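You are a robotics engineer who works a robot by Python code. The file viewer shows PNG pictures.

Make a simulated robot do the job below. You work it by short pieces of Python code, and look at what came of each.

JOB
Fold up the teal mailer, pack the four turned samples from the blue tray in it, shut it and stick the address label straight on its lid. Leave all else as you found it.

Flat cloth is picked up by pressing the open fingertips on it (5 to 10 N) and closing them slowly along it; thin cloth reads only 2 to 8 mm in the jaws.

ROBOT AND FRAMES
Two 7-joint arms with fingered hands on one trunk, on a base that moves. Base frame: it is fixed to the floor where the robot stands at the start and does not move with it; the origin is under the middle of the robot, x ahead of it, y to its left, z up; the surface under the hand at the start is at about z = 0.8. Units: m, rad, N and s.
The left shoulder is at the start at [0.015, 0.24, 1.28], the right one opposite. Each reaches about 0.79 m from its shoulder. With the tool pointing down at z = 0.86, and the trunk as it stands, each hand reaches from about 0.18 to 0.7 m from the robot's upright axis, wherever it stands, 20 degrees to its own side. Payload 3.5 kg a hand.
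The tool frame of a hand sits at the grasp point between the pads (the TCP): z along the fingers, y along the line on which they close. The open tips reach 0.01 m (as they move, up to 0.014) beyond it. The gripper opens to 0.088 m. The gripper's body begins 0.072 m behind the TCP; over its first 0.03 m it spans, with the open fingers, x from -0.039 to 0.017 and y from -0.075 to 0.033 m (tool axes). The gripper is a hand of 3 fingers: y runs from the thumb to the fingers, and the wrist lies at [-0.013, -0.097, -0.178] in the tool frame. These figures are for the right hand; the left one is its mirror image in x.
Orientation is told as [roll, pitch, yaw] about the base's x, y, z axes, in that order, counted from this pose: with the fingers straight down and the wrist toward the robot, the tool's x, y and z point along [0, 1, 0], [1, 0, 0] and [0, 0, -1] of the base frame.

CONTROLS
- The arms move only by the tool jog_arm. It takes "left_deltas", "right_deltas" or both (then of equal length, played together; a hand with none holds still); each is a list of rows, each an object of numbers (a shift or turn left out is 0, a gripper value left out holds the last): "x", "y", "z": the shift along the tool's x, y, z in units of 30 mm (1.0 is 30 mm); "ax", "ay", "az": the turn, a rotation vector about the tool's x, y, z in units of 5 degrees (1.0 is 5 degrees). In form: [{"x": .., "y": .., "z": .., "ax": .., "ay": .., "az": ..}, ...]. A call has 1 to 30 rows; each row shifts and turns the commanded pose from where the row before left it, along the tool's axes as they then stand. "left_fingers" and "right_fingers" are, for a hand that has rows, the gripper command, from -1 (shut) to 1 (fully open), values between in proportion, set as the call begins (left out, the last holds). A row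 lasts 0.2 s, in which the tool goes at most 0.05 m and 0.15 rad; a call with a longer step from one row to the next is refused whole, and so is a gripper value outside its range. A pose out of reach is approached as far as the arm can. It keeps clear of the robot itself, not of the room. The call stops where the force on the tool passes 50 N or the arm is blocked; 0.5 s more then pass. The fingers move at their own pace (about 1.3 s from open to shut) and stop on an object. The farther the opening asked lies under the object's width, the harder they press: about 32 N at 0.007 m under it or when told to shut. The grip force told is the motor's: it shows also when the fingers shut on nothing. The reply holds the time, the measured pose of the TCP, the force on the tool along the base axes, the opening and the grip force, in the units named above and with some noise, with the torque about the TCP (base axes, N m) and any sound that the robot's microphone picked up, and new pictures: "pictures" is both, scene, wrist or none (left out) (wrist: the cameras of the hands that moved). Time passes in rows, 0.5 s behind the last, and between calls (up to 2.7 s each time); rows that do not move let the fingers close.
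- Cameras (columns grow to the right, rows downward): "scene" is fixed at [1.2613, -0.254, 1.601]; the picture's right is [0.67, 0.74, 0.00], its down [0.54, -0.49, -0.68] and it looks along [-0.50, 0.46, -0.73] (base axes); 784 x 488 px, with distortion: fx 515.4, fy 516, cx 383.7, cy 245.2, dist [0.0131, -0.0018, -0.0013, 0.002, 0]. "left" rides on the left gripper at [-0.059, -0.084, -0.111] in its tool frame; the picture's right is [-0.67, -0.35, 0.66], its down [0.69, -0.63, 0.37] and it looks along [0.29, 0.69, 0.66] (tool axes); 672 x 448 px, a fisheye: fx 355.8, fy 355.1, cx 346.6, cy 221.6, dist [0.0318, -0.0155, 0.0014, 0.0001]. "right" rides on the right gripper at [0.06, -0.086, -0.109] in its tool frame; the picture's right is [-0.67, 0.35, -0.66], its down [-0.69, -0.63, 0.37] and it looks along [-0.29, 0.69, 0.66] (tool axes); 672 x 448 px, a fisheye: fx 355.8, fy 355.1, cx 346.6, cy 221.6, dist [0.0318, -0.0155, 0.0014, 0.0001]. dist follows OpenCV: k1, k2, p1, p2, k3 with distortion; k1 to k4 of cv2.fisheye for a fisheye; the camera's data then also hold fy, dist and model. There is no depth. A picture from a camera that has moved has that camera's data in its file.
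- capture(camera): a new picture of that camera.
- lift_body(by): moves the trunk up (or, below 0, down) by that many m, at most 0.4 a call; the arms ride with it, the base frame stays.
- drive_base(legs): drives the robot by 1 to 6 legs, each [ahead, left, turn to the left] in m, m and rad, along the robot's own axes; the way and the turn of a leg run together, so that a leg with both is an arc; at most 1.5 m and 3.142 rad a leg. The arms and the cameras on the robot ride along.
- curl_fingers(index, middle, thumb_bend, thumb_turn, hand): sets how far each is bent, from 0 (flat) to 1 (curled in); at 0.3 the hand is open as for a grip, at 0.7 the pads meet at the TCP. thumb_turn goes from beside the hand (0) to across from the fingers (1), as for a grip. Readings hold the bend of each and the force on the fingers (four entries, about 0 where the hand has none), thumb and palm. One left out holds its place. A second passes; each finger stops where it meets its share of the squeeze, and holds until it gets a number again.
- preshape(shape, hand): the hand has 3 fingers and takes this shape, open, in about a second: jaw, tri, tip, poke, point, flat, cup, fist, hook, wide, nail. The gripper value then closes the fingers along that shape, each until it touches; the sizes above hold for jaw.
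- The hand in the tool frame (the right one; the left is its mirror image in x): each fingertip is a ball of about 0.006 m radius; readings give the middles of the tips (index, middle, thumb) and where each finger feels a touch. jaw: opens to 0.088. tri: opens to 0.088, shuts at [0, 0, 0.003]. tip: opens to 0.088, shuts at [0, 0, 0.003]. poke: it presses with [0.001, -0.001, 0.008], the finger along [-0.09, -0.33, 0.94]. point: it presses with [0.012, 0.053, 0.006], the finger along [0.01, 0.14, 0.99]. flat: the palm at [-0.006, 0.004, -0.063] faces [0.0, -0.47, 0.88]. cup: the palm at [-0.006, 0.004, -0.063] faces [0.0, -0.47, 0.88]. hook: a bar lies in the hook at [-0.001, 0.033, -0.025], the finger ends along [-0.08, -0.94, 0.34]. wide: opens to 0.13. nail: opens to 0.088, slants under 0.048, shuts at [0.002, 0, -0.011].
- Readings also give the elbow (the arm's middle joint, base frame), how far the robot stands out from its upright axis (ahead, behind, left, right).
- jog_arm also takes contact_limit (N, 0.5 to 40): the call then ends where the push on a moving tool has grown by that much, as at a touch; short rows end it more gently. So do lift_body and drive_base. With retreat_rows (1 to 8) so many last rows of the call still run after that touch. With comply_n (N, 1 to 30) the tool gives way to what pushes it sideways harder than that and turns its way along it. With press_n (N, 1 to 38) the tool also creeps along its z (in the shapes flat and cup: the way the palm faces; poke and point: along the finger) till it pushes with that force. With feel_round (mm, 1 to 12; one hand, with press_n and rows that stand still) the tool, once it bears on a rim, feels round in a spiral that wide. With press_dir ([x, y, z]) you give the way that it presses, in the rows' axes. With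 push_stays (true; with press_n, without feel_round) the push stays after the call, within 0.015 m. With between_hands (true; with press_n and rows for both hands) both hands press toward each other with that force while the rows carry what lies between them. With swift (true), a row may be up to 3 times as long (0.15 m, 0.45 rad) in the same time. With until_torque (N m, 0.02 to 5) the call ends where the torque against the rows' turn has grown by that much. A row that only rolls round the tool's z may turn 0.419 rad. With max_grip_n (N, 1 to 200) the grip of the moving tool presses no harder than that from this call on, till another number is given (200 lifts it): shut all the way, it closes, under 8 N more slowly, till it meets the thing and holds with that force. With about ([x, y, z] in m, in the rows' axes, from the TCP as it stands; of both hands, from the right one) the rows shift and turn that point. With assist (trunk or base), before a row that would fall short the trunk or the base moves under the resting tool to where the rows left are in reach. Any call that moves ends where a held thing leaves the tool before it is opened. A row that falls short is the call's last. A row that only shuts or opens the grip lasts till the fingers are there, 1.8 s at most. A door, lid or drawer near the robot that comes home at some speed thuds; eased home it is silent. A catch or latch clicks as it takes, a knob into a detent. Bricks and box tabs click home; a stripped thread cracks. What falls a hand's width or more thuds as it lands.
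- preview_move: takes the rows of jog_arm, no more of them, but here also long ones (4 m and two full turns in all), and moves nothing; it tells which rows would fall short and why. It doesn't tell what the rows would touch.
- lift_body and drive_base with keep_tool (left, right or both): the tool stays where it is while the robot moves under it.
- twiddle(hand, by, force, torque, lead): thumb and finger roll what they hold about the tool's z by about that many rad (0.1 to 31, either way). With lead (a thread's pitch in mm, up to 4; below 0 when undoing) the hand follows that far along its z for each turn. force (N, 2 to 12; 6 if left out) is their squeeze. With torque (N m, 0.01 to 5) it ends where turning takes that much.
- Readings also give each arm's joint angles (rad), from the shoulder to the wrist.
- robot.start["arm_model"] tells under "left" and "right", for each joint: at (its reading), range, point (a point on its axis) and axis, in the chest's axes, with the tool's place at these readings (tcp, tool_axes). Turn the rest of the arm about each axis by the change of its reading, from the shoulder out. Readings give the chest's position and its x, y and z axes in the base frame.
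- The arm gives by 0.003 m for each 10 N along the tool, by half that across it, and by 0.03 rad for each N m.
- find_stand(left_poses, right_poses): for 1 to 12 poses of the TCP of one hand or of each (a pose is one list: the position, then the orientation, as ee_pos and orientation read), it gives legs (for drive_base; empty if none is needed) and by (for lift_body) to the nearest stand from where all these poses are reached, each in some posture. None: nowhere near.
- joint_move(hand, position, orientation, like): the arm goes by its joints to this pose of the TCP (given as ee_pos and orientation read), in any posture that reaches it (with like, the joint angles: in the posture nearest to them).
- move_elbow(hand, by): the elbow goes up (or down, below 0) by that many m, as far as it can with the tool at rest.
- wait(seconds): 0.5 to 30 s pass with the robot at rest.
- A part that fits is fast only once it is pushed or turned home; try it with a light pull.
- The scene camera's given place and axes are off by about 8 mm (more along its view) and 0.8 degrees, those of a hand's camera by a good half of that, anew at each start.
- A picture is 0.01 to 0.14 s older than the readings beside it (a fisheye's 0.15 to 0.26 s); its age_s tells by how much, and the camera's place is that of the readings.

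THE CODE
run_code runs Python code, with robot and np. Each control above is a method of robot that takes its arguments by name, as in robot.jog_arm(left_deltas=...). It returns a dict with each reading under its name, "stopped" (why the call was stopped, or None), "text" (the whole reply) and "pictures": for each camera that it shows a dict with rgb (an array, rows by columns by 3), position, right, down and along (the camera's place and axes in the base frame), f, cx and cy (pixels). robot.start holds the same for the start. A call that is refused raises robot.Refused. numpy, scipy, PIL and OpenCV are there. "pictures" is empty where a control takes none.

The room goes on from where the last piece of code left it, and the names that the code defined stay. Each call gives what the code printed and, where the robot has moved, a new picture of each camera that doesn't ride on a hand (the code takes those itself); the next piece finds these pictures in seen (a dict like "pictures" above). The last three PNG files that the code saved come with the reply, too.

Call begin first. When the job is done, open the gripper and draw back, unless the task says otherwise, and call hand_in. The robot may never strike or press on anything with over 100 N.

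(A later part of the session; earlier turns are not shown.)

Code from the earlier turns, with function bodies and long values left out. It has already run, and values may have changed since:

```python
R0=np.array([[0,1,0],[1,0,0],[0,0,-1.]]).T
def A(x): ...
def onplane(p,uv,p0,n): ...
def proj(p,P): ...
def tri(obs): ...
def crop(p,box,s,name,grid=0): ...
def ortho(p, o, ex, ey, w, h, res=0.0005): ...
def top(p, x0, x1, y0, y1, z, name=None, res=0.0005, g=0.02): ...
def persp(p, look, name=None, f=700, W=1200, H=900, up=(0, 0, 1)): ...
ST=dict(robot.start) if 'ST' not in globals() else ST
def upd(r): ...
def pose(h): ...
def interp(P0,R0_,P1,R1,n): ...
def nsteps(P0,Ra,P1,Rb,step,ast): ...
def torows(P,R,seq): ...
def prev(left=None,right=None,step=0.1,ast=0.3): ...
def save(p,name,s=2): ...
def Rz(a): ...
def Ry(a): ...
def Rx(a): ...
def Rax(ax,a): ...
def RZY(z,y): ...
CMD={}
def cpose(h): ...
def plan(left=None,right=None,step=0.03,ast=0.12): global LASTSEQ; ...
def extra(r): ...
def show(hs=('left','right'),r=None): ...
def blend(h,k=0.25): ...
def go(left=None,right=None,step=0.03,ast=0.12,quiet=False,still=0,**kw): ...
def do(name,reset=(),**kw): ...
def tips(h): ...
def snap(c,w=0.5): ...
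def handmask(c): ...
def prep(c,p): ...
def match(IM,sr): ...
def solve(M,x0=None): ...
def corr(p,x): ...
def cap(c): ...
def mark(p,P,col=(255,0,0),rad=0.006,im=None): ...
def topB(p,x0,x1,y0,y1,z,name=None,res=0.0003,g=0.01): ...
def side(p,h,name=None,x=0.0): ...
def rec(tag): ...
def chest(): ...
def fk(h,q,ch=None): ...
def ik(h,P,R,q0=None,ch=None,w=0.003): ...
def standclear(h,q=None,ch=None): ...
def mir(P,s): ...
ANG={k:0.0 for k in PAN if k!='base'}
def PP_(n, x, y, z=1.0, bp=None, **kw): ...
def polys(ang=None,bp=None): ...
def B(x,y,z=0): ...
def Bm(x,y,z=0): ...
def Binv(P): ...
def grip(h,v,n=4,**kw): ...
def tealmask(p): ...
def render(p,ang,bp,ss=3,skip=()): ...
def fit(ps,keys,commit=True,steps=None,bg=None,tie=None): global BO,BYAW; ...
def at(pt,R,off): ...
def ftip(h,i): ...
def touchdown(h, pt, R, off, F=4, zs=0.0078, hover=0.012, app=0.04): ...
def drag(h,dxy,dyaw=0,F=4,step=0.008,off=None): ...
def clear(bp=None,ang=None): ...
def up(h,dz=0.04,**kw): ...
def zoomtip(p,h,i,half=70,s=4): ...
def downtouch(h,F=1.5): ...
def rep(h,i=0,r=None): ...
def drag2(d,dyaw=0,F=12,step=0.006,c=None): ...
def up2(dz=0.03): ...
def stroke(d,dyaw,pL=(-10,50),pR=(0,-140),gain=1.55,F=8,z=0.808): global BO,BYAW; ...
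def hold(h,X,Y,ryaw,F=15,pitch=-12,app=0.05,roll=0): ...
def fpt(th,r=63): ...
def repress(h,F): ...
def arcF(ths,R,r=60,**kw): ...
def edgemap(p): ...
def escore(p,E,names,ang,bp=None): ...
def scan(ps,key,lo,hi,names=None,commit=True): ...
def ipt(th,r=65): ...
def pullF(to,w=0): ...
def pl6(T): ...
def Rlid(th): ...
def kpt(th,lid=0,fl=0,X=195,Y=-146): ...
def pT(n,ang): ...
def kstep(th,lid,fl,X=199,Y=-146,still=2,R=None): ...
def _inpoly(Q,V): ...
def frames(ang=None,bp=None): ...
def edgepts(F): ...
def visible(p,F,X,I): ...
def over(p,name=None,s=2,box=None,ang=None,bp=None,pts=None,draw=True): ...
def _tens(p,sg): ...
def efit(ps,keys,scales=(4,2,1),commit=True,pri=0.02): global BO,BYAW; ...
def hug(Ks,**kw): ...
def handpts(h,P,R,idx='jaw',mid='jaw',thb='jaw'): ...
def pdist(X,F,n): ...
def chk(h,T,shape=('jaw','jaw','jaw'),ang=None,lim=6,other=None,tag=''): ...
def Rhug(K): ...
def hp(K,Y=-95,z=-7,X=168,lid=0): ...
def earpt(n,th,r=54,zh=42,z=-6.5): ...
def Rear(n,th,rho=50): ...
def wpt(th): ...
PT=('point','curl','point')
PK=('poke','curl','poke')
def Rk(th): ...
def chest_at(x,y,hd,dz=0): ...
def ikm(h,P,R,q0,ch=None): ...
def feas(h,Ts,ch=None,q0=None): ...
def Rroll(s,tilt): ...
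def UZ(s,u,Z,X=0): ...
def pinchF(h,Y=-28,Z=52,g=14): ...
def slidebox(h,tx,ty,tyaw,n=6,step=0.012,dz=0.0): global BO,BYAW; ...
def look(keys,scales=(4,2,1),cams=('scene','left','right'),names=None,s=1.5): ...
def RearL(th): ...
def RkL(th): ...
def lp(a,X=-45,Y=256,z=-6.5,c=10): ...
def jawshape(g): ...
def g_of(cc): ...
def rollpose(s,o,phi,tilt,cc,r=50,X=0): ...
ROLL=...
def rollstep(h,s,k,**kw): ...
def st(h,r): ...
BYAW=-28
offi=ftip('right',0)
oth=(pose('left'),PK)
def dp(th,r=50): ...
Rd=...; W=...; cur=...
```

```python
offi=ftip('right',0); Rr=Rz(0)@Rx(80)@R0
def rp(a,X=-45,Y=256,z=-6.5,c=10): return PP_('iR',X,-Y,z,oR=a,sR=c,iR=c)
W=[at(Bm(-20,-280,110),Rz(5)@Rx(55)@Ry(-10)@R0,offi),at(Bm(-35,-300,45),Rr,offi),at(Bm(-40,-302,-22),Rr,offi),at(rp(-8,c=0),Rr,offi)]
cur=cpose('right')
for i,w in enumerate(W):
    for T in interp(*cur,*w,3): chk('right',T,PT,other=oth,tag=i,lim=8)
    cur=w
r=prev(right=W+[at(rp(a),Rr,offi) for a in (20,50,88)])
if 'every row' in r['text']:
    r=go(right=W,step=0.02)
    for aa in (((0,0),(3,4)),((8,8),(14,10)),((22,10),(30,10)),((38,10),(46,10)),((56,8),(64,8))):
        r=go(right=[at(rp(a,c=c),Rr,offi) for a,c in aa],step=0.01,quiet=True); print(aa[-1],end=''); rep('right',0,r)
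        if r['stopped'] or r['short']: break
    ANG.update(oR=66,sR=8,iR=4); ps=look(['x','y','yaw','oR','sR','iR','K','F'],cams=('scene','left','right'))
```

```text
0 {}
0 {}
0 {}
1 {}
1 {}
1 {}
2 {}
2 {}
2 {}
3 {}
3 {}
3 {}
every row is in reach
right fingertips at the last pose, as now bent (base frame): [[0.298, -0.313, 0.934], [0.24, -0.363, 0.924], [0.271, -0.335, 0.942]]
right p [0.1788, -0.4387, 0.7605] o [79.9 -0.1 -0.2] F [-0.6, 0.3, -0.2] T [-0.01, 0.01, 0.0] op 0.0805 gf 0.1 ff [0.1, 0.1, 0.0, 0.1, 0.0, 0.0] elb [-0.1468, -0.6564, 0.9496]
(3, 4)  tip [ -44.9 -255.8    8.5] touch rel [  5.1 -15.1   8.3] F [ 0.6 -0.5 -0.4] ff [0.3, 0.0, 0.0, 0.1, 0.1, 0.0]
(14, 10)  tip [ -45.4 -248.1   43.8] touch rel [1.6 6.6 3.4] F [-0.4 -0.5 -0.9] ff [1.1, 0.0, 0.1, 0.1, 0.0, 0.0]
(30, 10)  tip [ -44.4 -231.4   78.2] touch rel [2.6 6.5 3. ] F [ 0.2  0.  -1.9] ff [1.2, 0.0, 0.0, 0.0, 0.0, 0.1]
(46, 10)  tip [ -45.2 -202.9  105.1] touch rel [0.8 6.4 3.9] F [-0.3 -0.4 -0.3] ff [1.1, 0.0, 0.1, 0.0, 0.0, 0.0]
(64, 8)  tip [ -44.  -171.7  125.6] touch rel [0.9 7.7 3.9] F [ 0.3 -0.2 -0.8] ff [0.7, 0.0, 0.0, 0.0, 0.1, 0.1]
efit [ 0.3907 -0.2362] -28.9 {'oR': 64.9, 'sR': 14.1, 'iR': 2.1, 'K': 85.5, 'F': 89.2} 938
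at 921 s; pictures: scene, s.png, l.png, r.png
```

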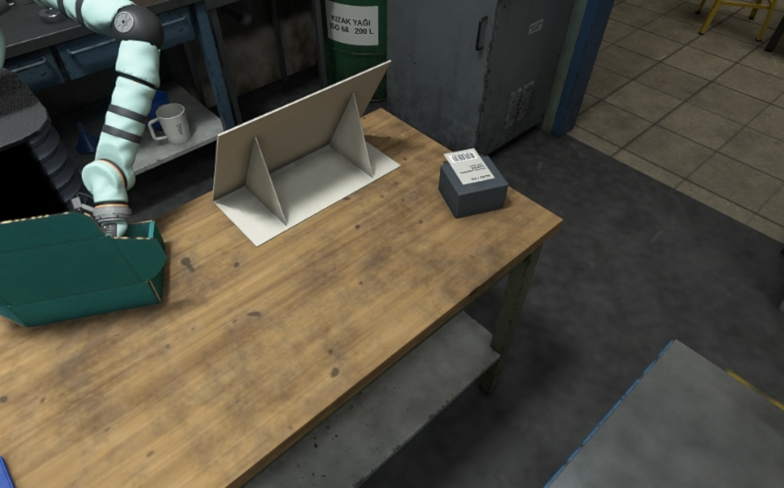

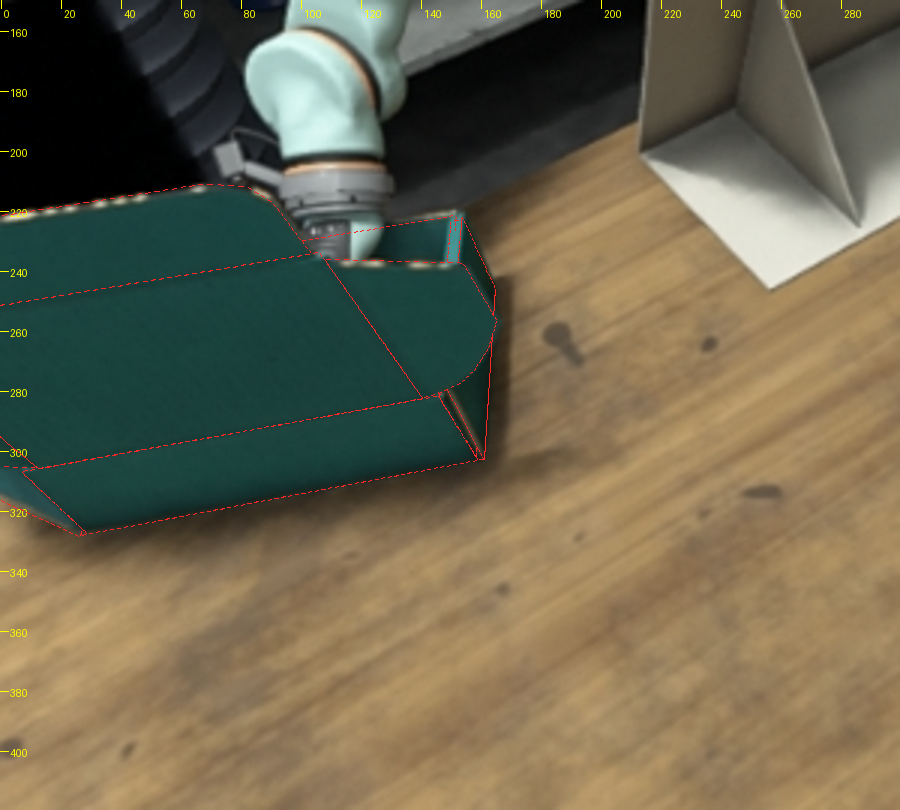

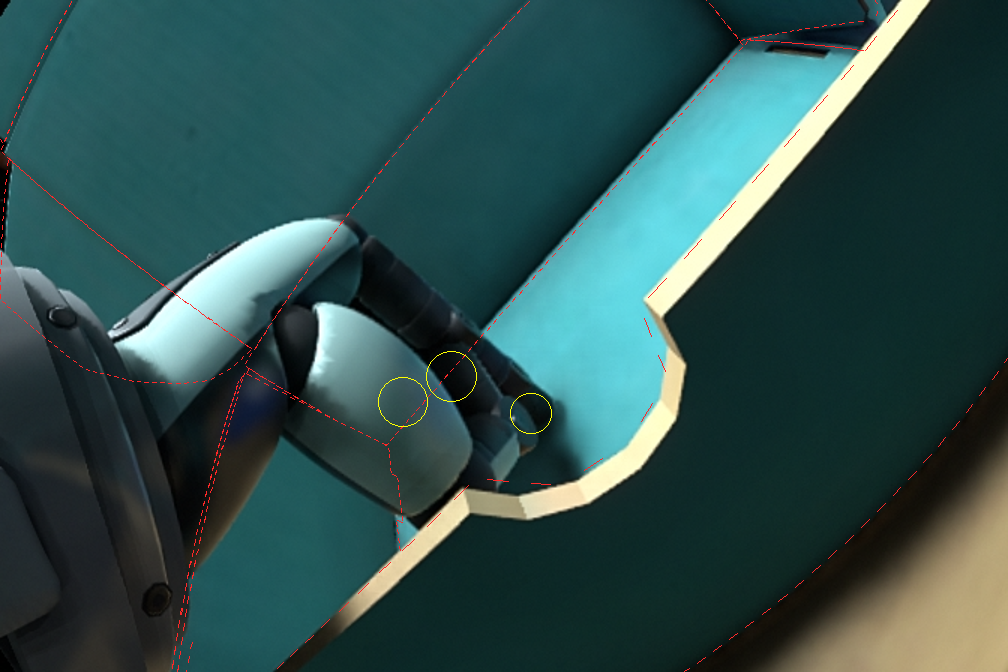

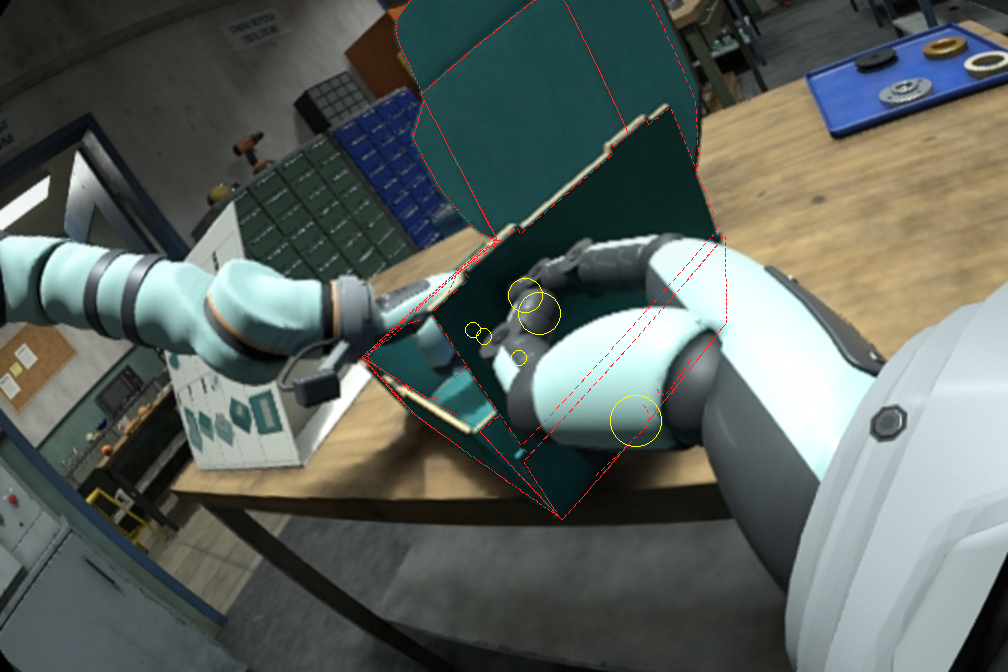

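```python
for aa in (((72,8),(80,8)),((86,8),(90,10))):
    r=go(right=[at(rp(a,c=c,X=-40,Y=252),Rr,offi) for a,c in aa],step=0.01,quiet=True); print(aa[-1],end=''); rep('right',0,r)
r=go(right=[at(rp(a,c=5,X=-40,Y=252),Rr,offi) for a in (75,60)]+[at(Bm(-30,-245,110),Rr,offi)],step=0.015,quiet=True); rep('right',0,r)
do('preshape',shape='jaw',hand='right'); grip('right',0.5,5,max_grip_n=25)
ANG.update(oR=60,sR=0,iR=0); ps=look(['x','y','yaw','oR','sR','iR','K','F'],scales=(6,4,2,1))
oth=(pose('left'),PK)
T0=rollpose(-1,*ROLL[0])[0]; Tpre=(T0[0]+Rz(BYAW)@A([0,-0.02,0.005]),T0[1])
for k,T in enumerate(interp(*cpose('right'),*Tpre,6)): chk('right',T,jawshape(0.5),other=oth,tag=k,lim=8)
for o,phi,tilt,cc in ROLL[::3]:
    T,ang,th=rollpose(-1,o,phi,tilt,cc); chk('right',T,jawshape(g_of(cc)),ang={**ang,'eFR':90,'eKR':90},other=oth,tag=(o,phi,th[1:].round().tolist()),lim=5)
r=prev(right=[Tpre]+[rollpose(-1,*k)[0] for k in ROLL])
```

```text
(80, 8)  tip [ -39.6 -134.8  129.8] touch rel [1.5 4.9 3. ] F [-0.  -0.1  0.5] ff [0.9, 0.0, 0.0, 0.0, 0.0, 0.1]
(90, 10)  tip [ -39.4 -109.4  129.6] touch rel [ 2.3  4.6 -4.2] F [ 0.  -1.3 -0.1] ff [1.7, 0.0, 0.0, 0.0, 0.1, 0.0]
  tip [ -29.  -242.9  110.7] touch rel None F [ 0.1  0.2 -0.8] ff [0.0, 0.1, 0.0, 0.1, 0.0, 0.0]
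efit [ 0.3911 -0.236 ] -29.3 {'oR': 60.9, 'sR': -7.9, 'iR': -1.7, 'K': 84.9, 'F': 86.8} 1050
0 {}
1 {}
2 {}
3 {}
4 {}
5 {}
(48, 0, [-261.0, 31.0]) {'index1-iR': 1, 'index2-iR': 1, 'middle1-iR': 0, 'middle2-iR': 0}
(90, 20, [-163.0, 73.0]) {'index2-iR': 1, 'middle2-iR': 0}
(91, 65, [-128.0, 50.0]) {'thumb3-oR': 1, 'index2-iR': 1, 'middle2-iR': 0}
(91, 103, [-128.0, 37.0]) {'thumb3-eFR': 5, 'thumb3-oR': 1, 'index2-iR': 0, 'middle2-iR': 0}
(91, 135, [-128.0, 34.0]) {'thumb3-eFR': 5, 'thumb2-oR': 3, 'thumb3-oR': 1, 'thumb2-sR': 4, 'index2-iR': 0, 'middle2-iR': 0}
(91, 165, [-129.0, 26.0]) {'thumb3-eFR': 5, 'thumb1-oR': 3, 'thumb2-oR': 3, 'thumb3-oR': 1, 'thumb1-sR': 3, 'thumb2-sR': 4, 'index2-iR': 0, 'middle2-iR': 0}
every row is in reach
right fingertips at the last pose, as now bent (base frame): [[0.349, -0.295, 0.825], [0.361, -0.302, 0.826], [0.315, -0.366, 0.827]]
at 930 s; pictures: scene, s.png, l.png, r.png
```

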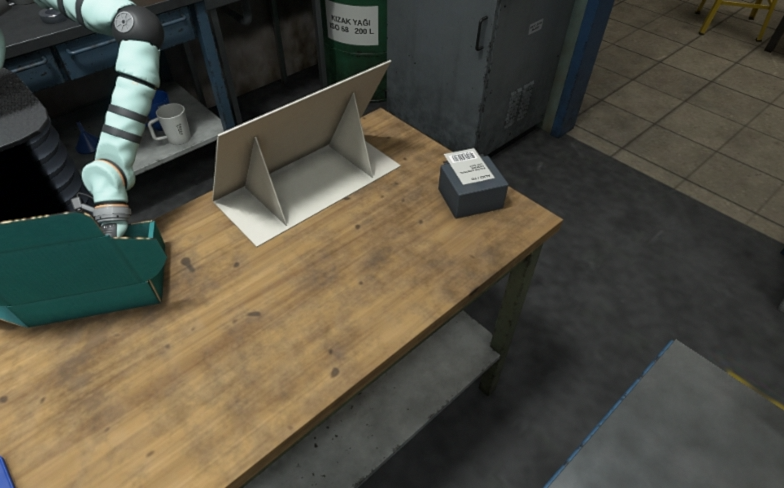

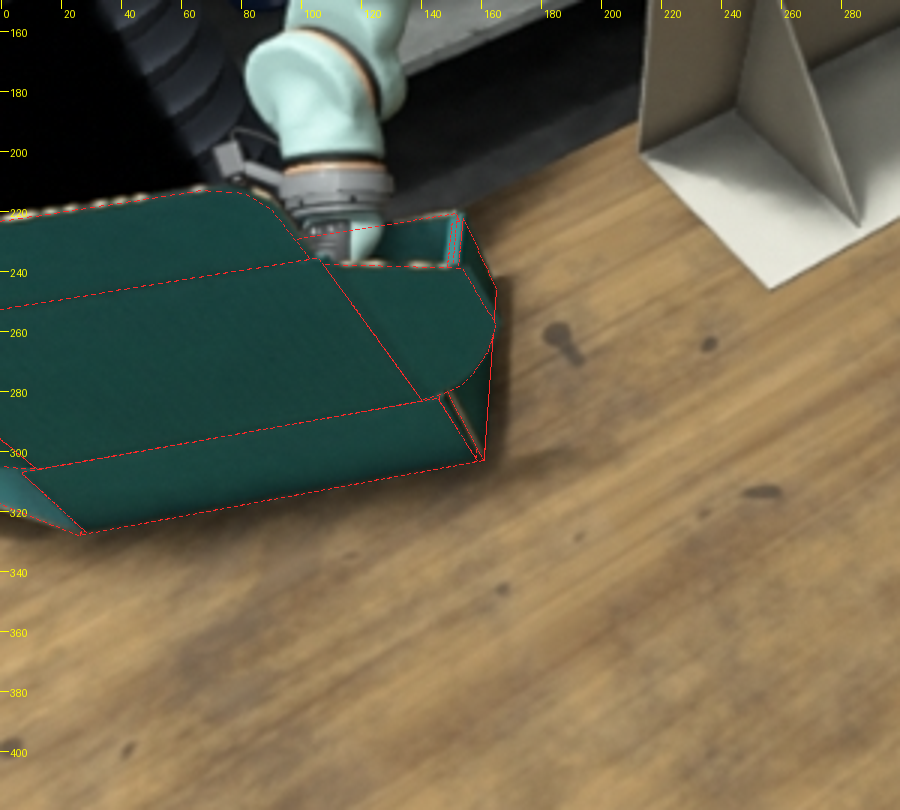

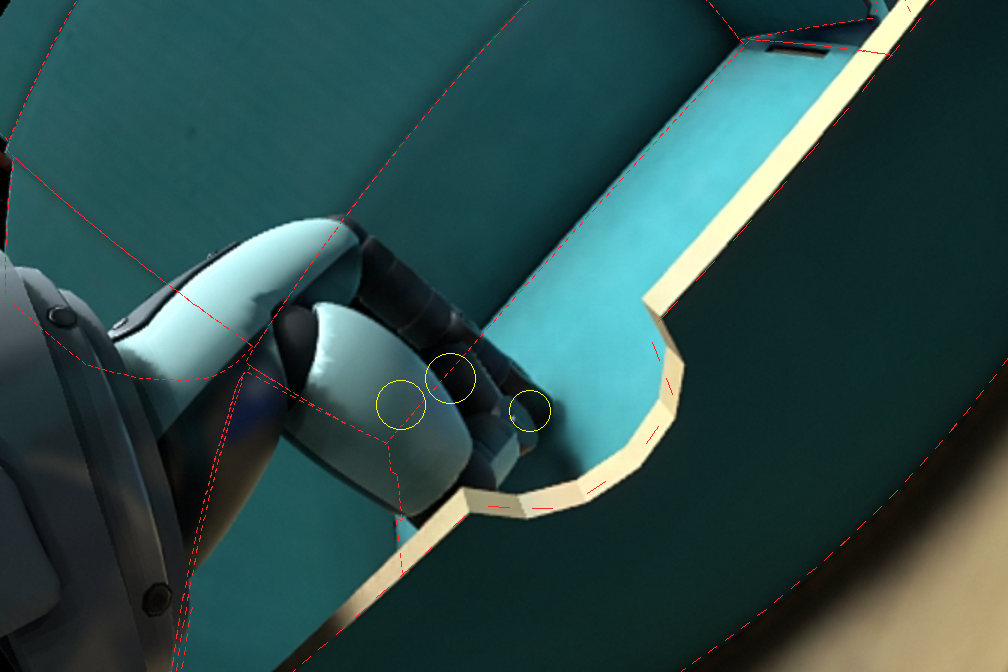

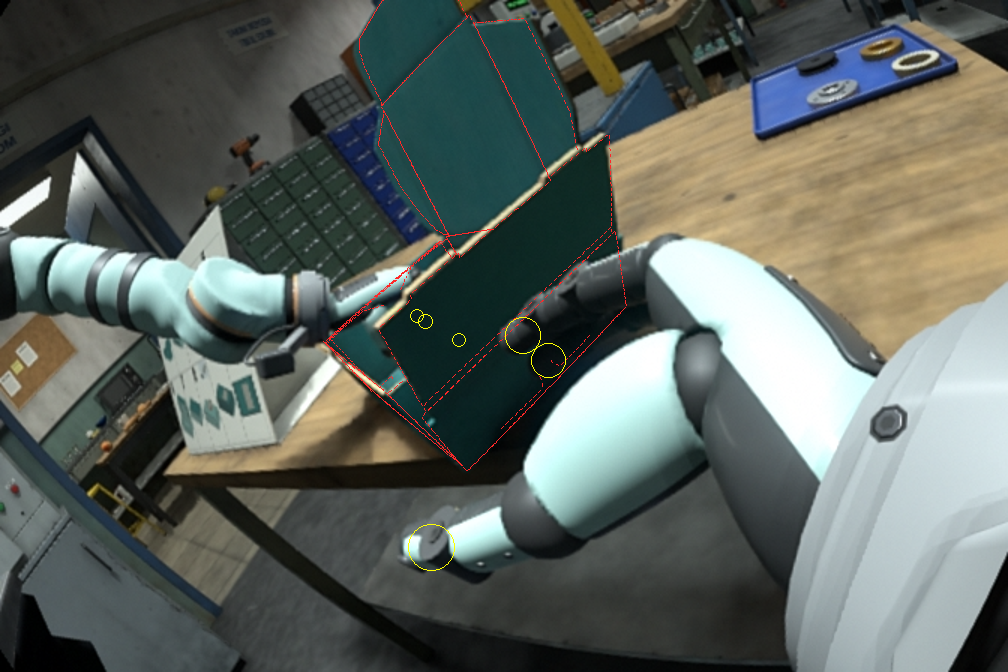

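```python
r=go(right=[Tpre,T0],step=0.02)
ok=True
for ks in ((1,2),(3,4),(5,6),(7,8)):
    r=go(right=[rollpose(-1,*ROLL[k])[0] for k in ks],step=0.01,ast=0.06,quiet=True); print(ROLL[ks[-1]],end=''); rep('right',0,r)
    if r['stopped'] or r['short'] or max(ST['right_finger forces'])>7: ok=False; break
if ok:
    for k in ROLL[9:14]:
        r=rollstep('right',-1,k,max_grip_n=25)
        if r['stopped'] or r['short'] or max(ST['right_finger forces'][:2])>7: break
    ANG.update(rollpose(-1,*k)[1])
ANG.update(eFR=90,eKR=90); ps=look(['x','y','yaw','oR','sR','iR','K','F'])
```

```text
right p [0.273, -0.4436, 0.863] o [ -0.3 -52.   61. ] F [-0.2, 0.7, 0.0] T [-0.02, -0.02, 0.02] op 0.0661 gf 0.1 ff [0.0, 0.0, 0.0, 0.0, 0.0, 0.0] elb [-0.0817, -0.6968, 0.967]
(75, 12, 48, 78)  tip [  -6.4 -149.3  125.6] touch rel [-3.   6.8 -0.8] F [ 0.3 -0.5 -0.7] ff [0.4, 0.0, 0.1, 0.0, 0.0, 0.0]
(91, 35, 45, 78)  tip [ -6.5 -93.4 126.4] touch rel [-4.1  6.3 -2.2] F [-0.1 -1.4  0.3] ff [0.4, 1.8, 0.0, 0.1, 0.0, 0.0]
(91, 65, 45, 78)  tip [ -7.4 -73.2 105.9] touch rel None F [-0.6 -0.4  0.5] ff [0.3, 1.6, 0.1, 0.1, 0.0, 0.0]
(91, 90, 35, 78)  tip [ -6.8 -62.7  83.6] touch rel [ 0.7  0.3 -6. ] F [-0.6 -0.8  2.6] ff [0.7, 1.2, 0.1, 0.1, 0.0, 0.0]
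(91, 103, 28, 73) [[-62.7, 70.4], [-63.3, 71.3], [-123.8, 37.4]] ff [0.8, 1.3, 0.0, 0.0, 4.0, 0.1] F [ 0.9 -1.9  1.7] op 0.0601 gf 5.2
(91, 115, 22, 68) [[-65.1, 59.0], [-66.3, 59.7], [-127.2, 35.2]] ff [0.8, 1.6, 0.0, 0.0, 3.8, 0.1] F [-0.3 -2.3  4. ] op 0.0542 gf 4.1
(91, 125, 16, 62) [[-70.1, 51.0], [-69.8, 52.0], [-126.3, 36.5]] ff [0.9, 1.9, 0.0, 0.0, 4.3, 0.0] F [ 0.9 -1.3  3.8] op 0.0466 gf 4.4
(91, 135, 9, 56) [[-74.6, 42.7], [-74.3, 43.5], [-126.4, 35.3]] ff [0.7, 1.7, 0.0, 0.0, 4.0, 0.0] F [-0.9 -2.2  3.7] op 0.0398 gf 2.3
(91, 145, 4, 50) [[-81.8, 37.3], [-81.3, 36.9], [-126.4, 34.5]] ff [0.7, 1.4, 0.1, 0.0, 4.6, 0.0] F [ 0.3 -2.4  4.5] op 0.0343 gf 3.0
efit [ 0.3924 -0.2345] -29.0 {'oR': 92.1, 'sR': 77.1, 'iR': 69.0, 'K': 85.5, 'F': 89.2} 933
at 945 s; pictures: scene, s.png, l.png, r.png
```

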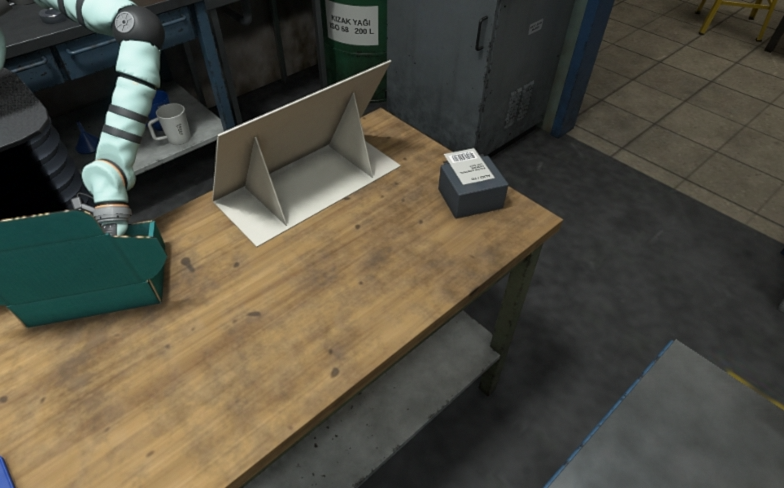

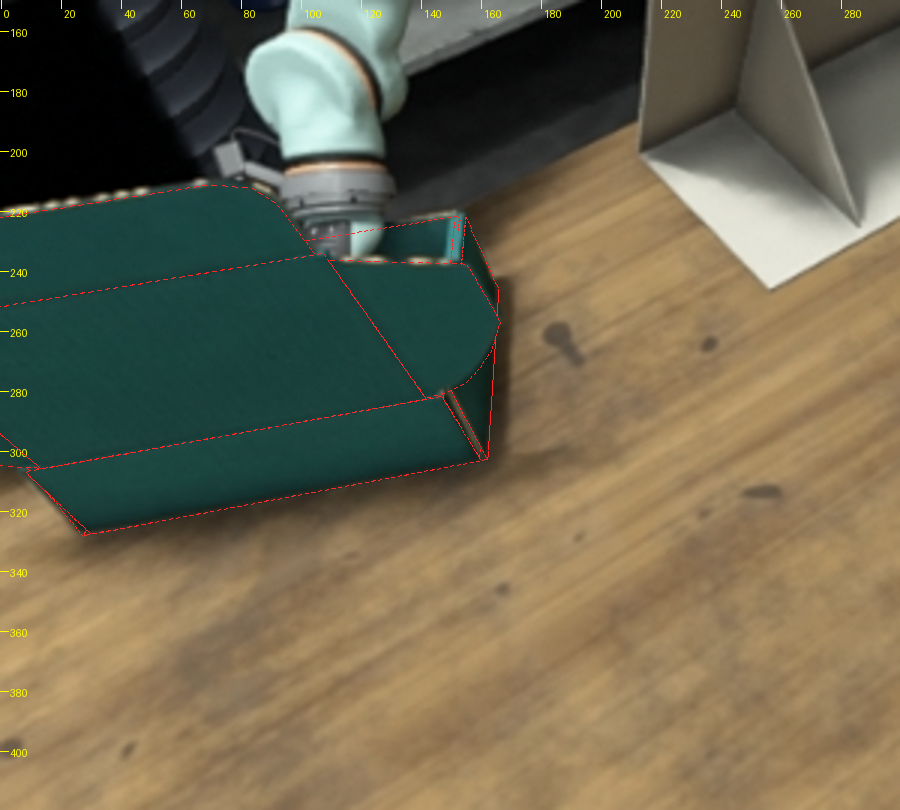

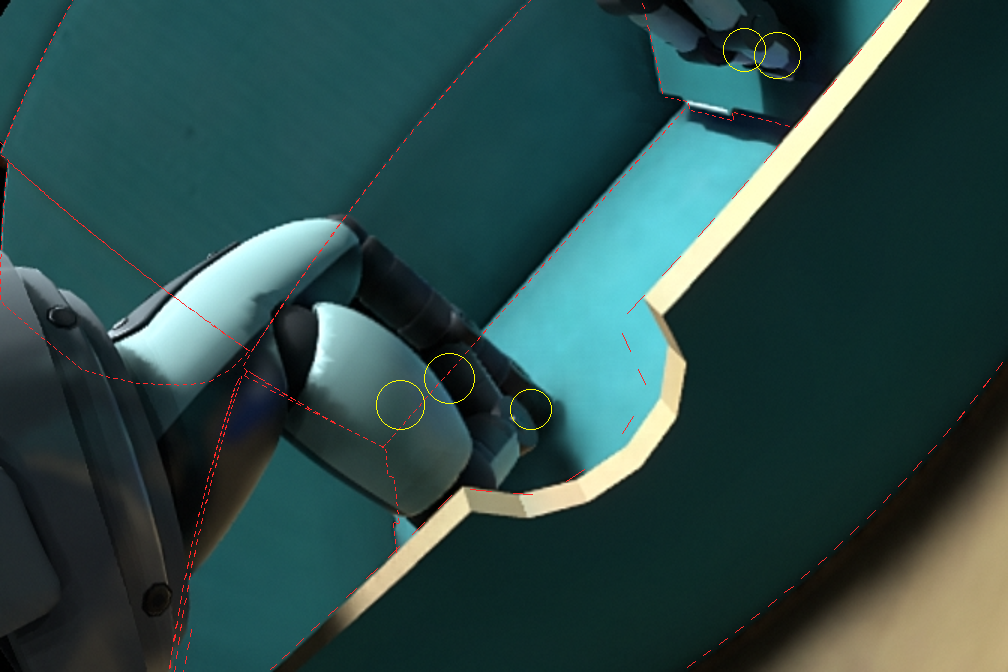

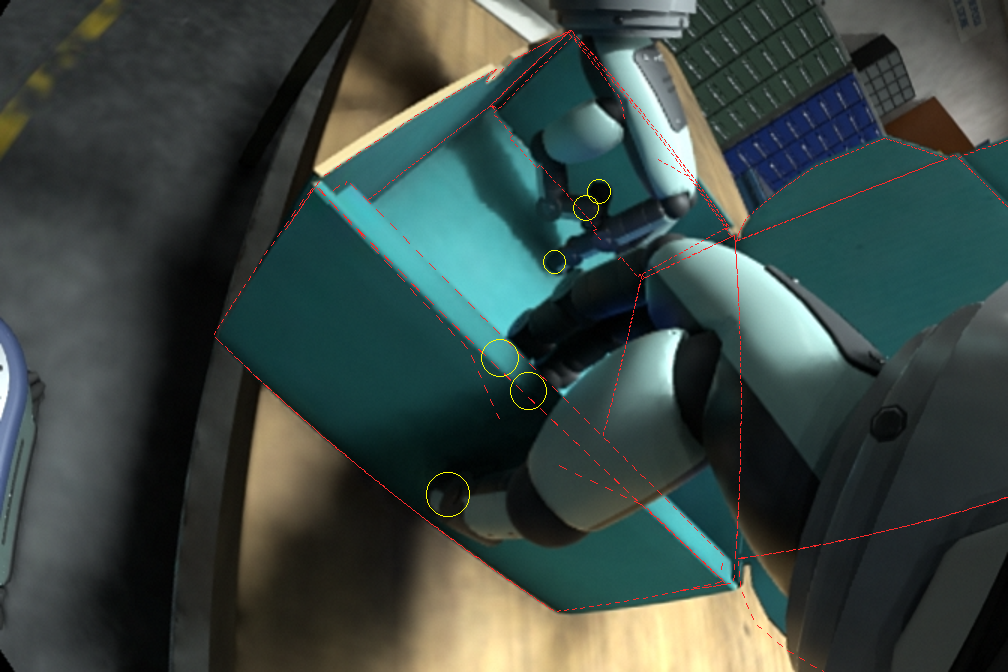

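```python
r=rollstep('right',-1,(91,155,0,43),still=1)
Rr0=Rroll(-1,0)
for u,Z,cc in ((110.5,31.5,36),(113,31,30),(115.5,31,24),(117,31,18)):
    r=go(right=(Bm(2,-u,Z),Rr0),right_fingers=g_of(cc),step=0.008,still=2,quiet=True); st('right',r)
for i in range(4):
    if ST['right_opening']<0.0125: break
    r=up('right',0.0015,still=2,quiet=True); st('right',r)
pL=snap('left'); over(pL,'l.png',s=5,box=(420,0,600,110),draw=False)
```

```text
(91, 155, 0, 43) [[-90.4, 31.1], [-91.2, 32.1], [-127.2, 31.9]] ff [0.3, 1.2, 0.0, 0.0, 5.7, 0.0] F [-1.1 -4.   4.5] op 0.0252 gf 3.1
[[-94.1, 29.7], [-96.4, 29.1], [-126.9, 29.4]] ff [2.9, 3.4, 0.0, 0.1, 8.8, 0.0] F [-3.5 -2.1  3.8] op 0.0229 gf 5.4 touch [[-4.0, -99.0, 27.0], [10.0, -98.0, 27.0], [1.0, -122.0, 30.0]]
[[-98.4, 28.6], [-98.4, 29.3], [-126.1, 28.4]] ff [7.9, 6.8, 0.0, 0.0, 17.0, 0.1] F [-5.1 -3.1  3.1] op 0.0195 gf 16.0 touch [[-4.0, -102.0, 28.0], [11.0, -102.0, 27.0], [0.0, -123.0, 29.0]]
[[-104.7, 28.9], [-104.7, 29.0], [-124.8, 29.0]] ff [9.2, 6.8, 0.1, 0.0, 19.2, 0.0] F [-3.6 -3.5  1.6] op 0.0152 gf 21.9 touch [[-2.0, -108.0, 28.0], [12.0, -108.0, 28.0], [2.0, -123.0, 29.0]]
[[-109.0, 28.4], [-108.3, 29.0], [-125.1, 28.8]] ff [7.5, 5.8, 0.0, 0.0, 18.9, 0.1] F [-2.  -6.  -0.2] op 0.0136 gf 25.0 touch [[-2.0, -112.0, 27.0], [10.0, -112.0, 29.0], [2.0, -122.0, 28.0]]
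[[-108.8, 28.0], [-109.3, 28.6], [-125.8, 29.2]] ff [8.8, 7.6, 0.0, 0.1, 19.8, 0.1] F [-2.3 -3.8  0.5] op 0.0107 gf 25.5 touch [[-2.0, -112.0, 29.0], [10.0, -113.0, 29.0], [3.0, -122.0, 29.0]]
at 953 s; pictures: scene, l.png
```

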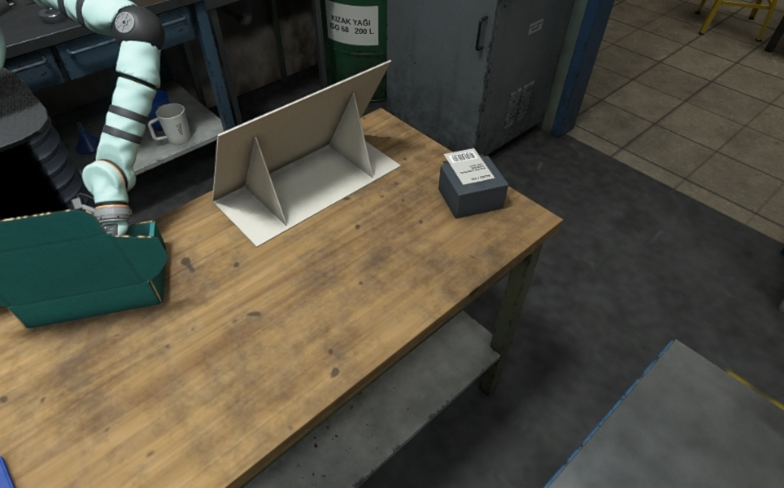

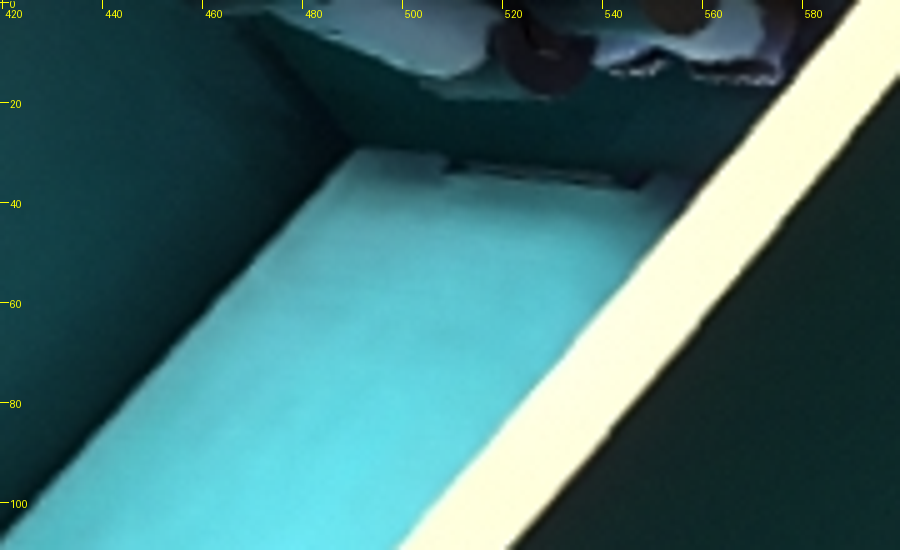

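```python
P,R=cpose('right'); r=go(right=(P+Rz(BYAW)@A([0,-0.001,-0.002]),R),still=2,quiet=True); st('right',r)
r=up('right',-0.002,still=2,quiet=True); st('right',r)
r=up('right',-0.001,still=2,quiet=True); st('right',r)
pL=snap('left'); over(pL,'a.png',s=5,box=(420,0,600,110),draw=False)
r=up('right',0.002,still=1,quiet=True)
r=grip('right',-0.65,4); st('right',r)
pL=snap('left'); over(pL,'b.png',s=5,box=(420,0,600,110),draw=False)
```

```text
[[-109.4, 28.3], [-108.8, 28.6], [-125.9, 29.3]] ff [9.5, 8.5, 0.0, 0.0, 21.2, 0.1] F [-0.9 -3.9  2.6] op 0.0113 gf 24.4 touch [[-4.0, -113.0, 28.0], [9.0, -112.0, 28.0], [2.0, -122.0, 29.0]]
[[-109.1, 29.1], [-109.0, 30.1], [-126.1, 30.8]] ff [8.9, 9.2, 0.0, 0.0, 21.9, 0.0] F [-0.3 -4.5  7.3] op 0.0111 gf 25.3 touch [[-3.0, -113.0, 29.0], [9.0, -113.0, 29.0], [2.0, -122.0, 30.0]]
[[-109.1, 28.9], [-109.0, 29.9], [-126.1, 30.6]] ff [9.2, 9.5, 0.1, 0.0, 21.9, 0.1] F [ 2.  -4.   8.9] op 0.011 gf 25.5 touch [[-3.0, -113.0, 28.0], [9.0, -112.0, 30.0], [2.0, -122.0, 29.0]]
[[-104.3, 25.9], [-103.1, 26.3], [-131.0, 27.8]] ff [0.0, 0.0, 0.0, 0.0, 0.0, 0.0] F [ 0.9 -0.4  0.2] op 0.0149 gf 0.0 touch []
at 961 s; pictures: scene, a.png, b.png
```

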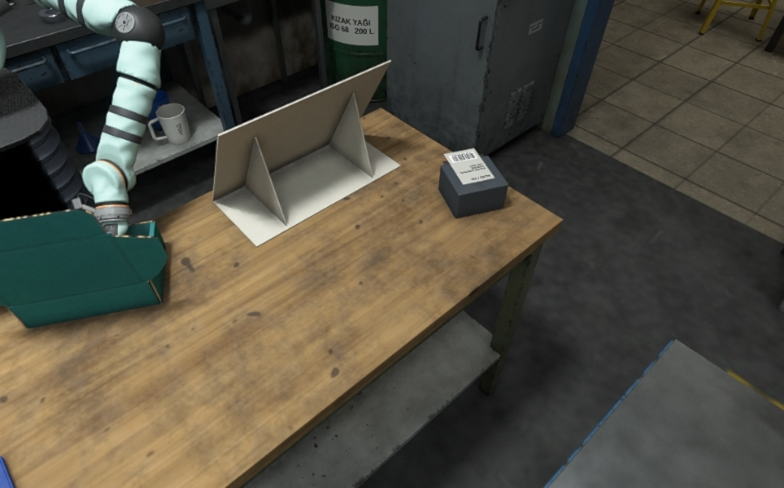

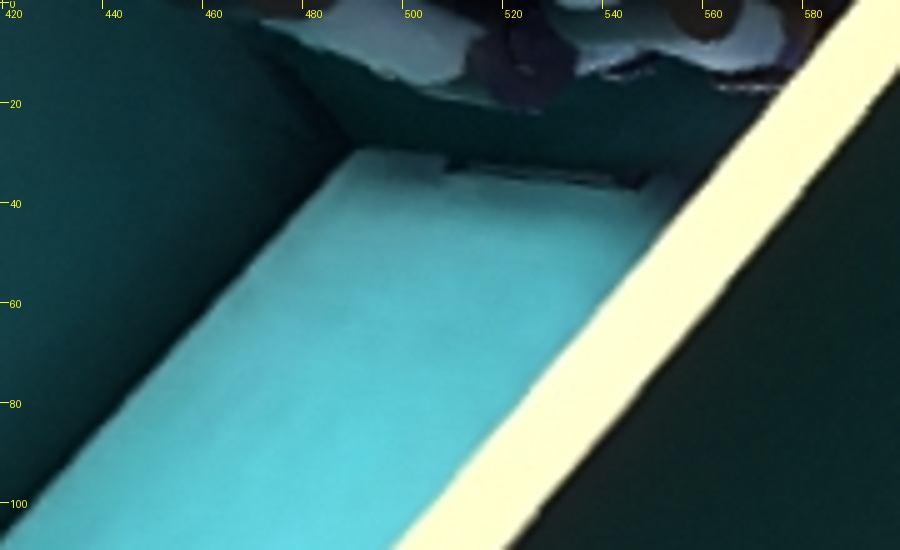

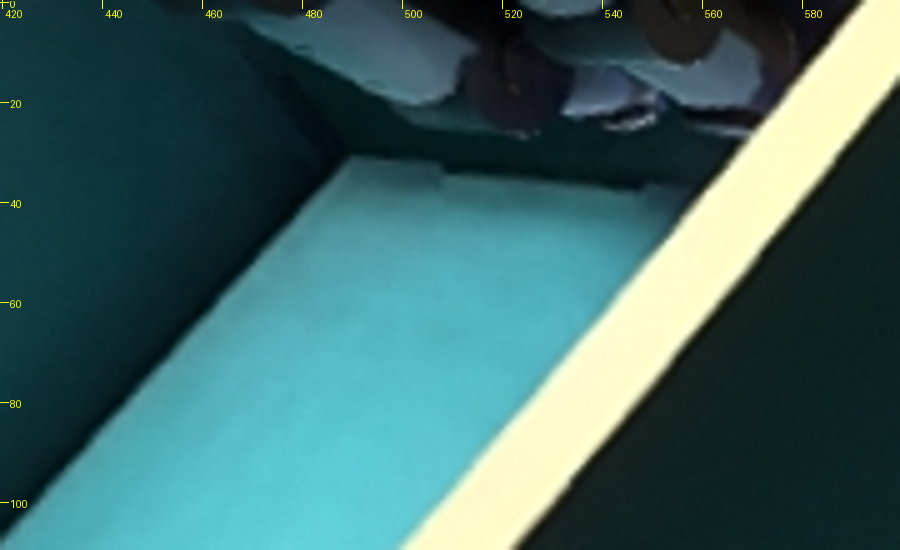

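```python
print(ST.get('heard'))
r=grip('right',-0.1,3); st('right',r); r=up('right',0.085,step=0.015)
r=go(right=(Bm(-25,-135,150),Rz(BYAW+60)@Ry(-5)@R0),step=0.02,quiet=True)
repress('left',2); CMD['left']=pose('left'); up('left',0.075,step=0.02,quiet=True)
ANG.update(oR=89,sR=88,iR=90); ps=look(['x','y','yaw','oR','sR','iR','oL','sL','iL','K','F'],scales=(3,2,1),s=2)
```

```text
click, click
[[-93.2, 25.9], [-91.7, 26.6], [-143.1, 28.4]] ff [0.0, 0.0, 0.0, 0.0, 0.1, 0.0] F [-0.7 -0.3  0. ] op 0.0376 gf 0.2 touch []
right p [0.3367, -0.3393, 0.916] o [ 0.  0. 61.] F [0.9, 0.2, 0.0] T [0.0, 0.05, 0.03] op 0.0376 gf 0.1 ff [0.0, 0.0, 0.1, 0.0, 0.1, 0.0] elb [0.1468, -0.6714, 1.071]
  >> right hand out of reach, approached as far as the arm can: row 3 (row 3: joint 5, 7 at its end (1 is at the shoulder); short by 0.005 m and 0.052 rad)
  >> heard: click, click
  tip [10.6 35.1  8.8] touch rel [ 2.  -1.7 -5.1] F [0.  0.1 1.1] ff [1.3, 0.0, 0.1, 0.0, 0.0, 0.1]
   [-0.0014, 0.0036, 0.0032]
efit [ 0.3945 -0.2349] -28.6 {'oR': 88.6, 'sR': 84.0, 'iR': 95.1, 'oL': 89.1, 'sL': 89.4, 'iL': 88.7, 'K': 85.9, 'F': 88.4} 1484
at 969 s; pictures: scene, s.png, l.png, r.png
```

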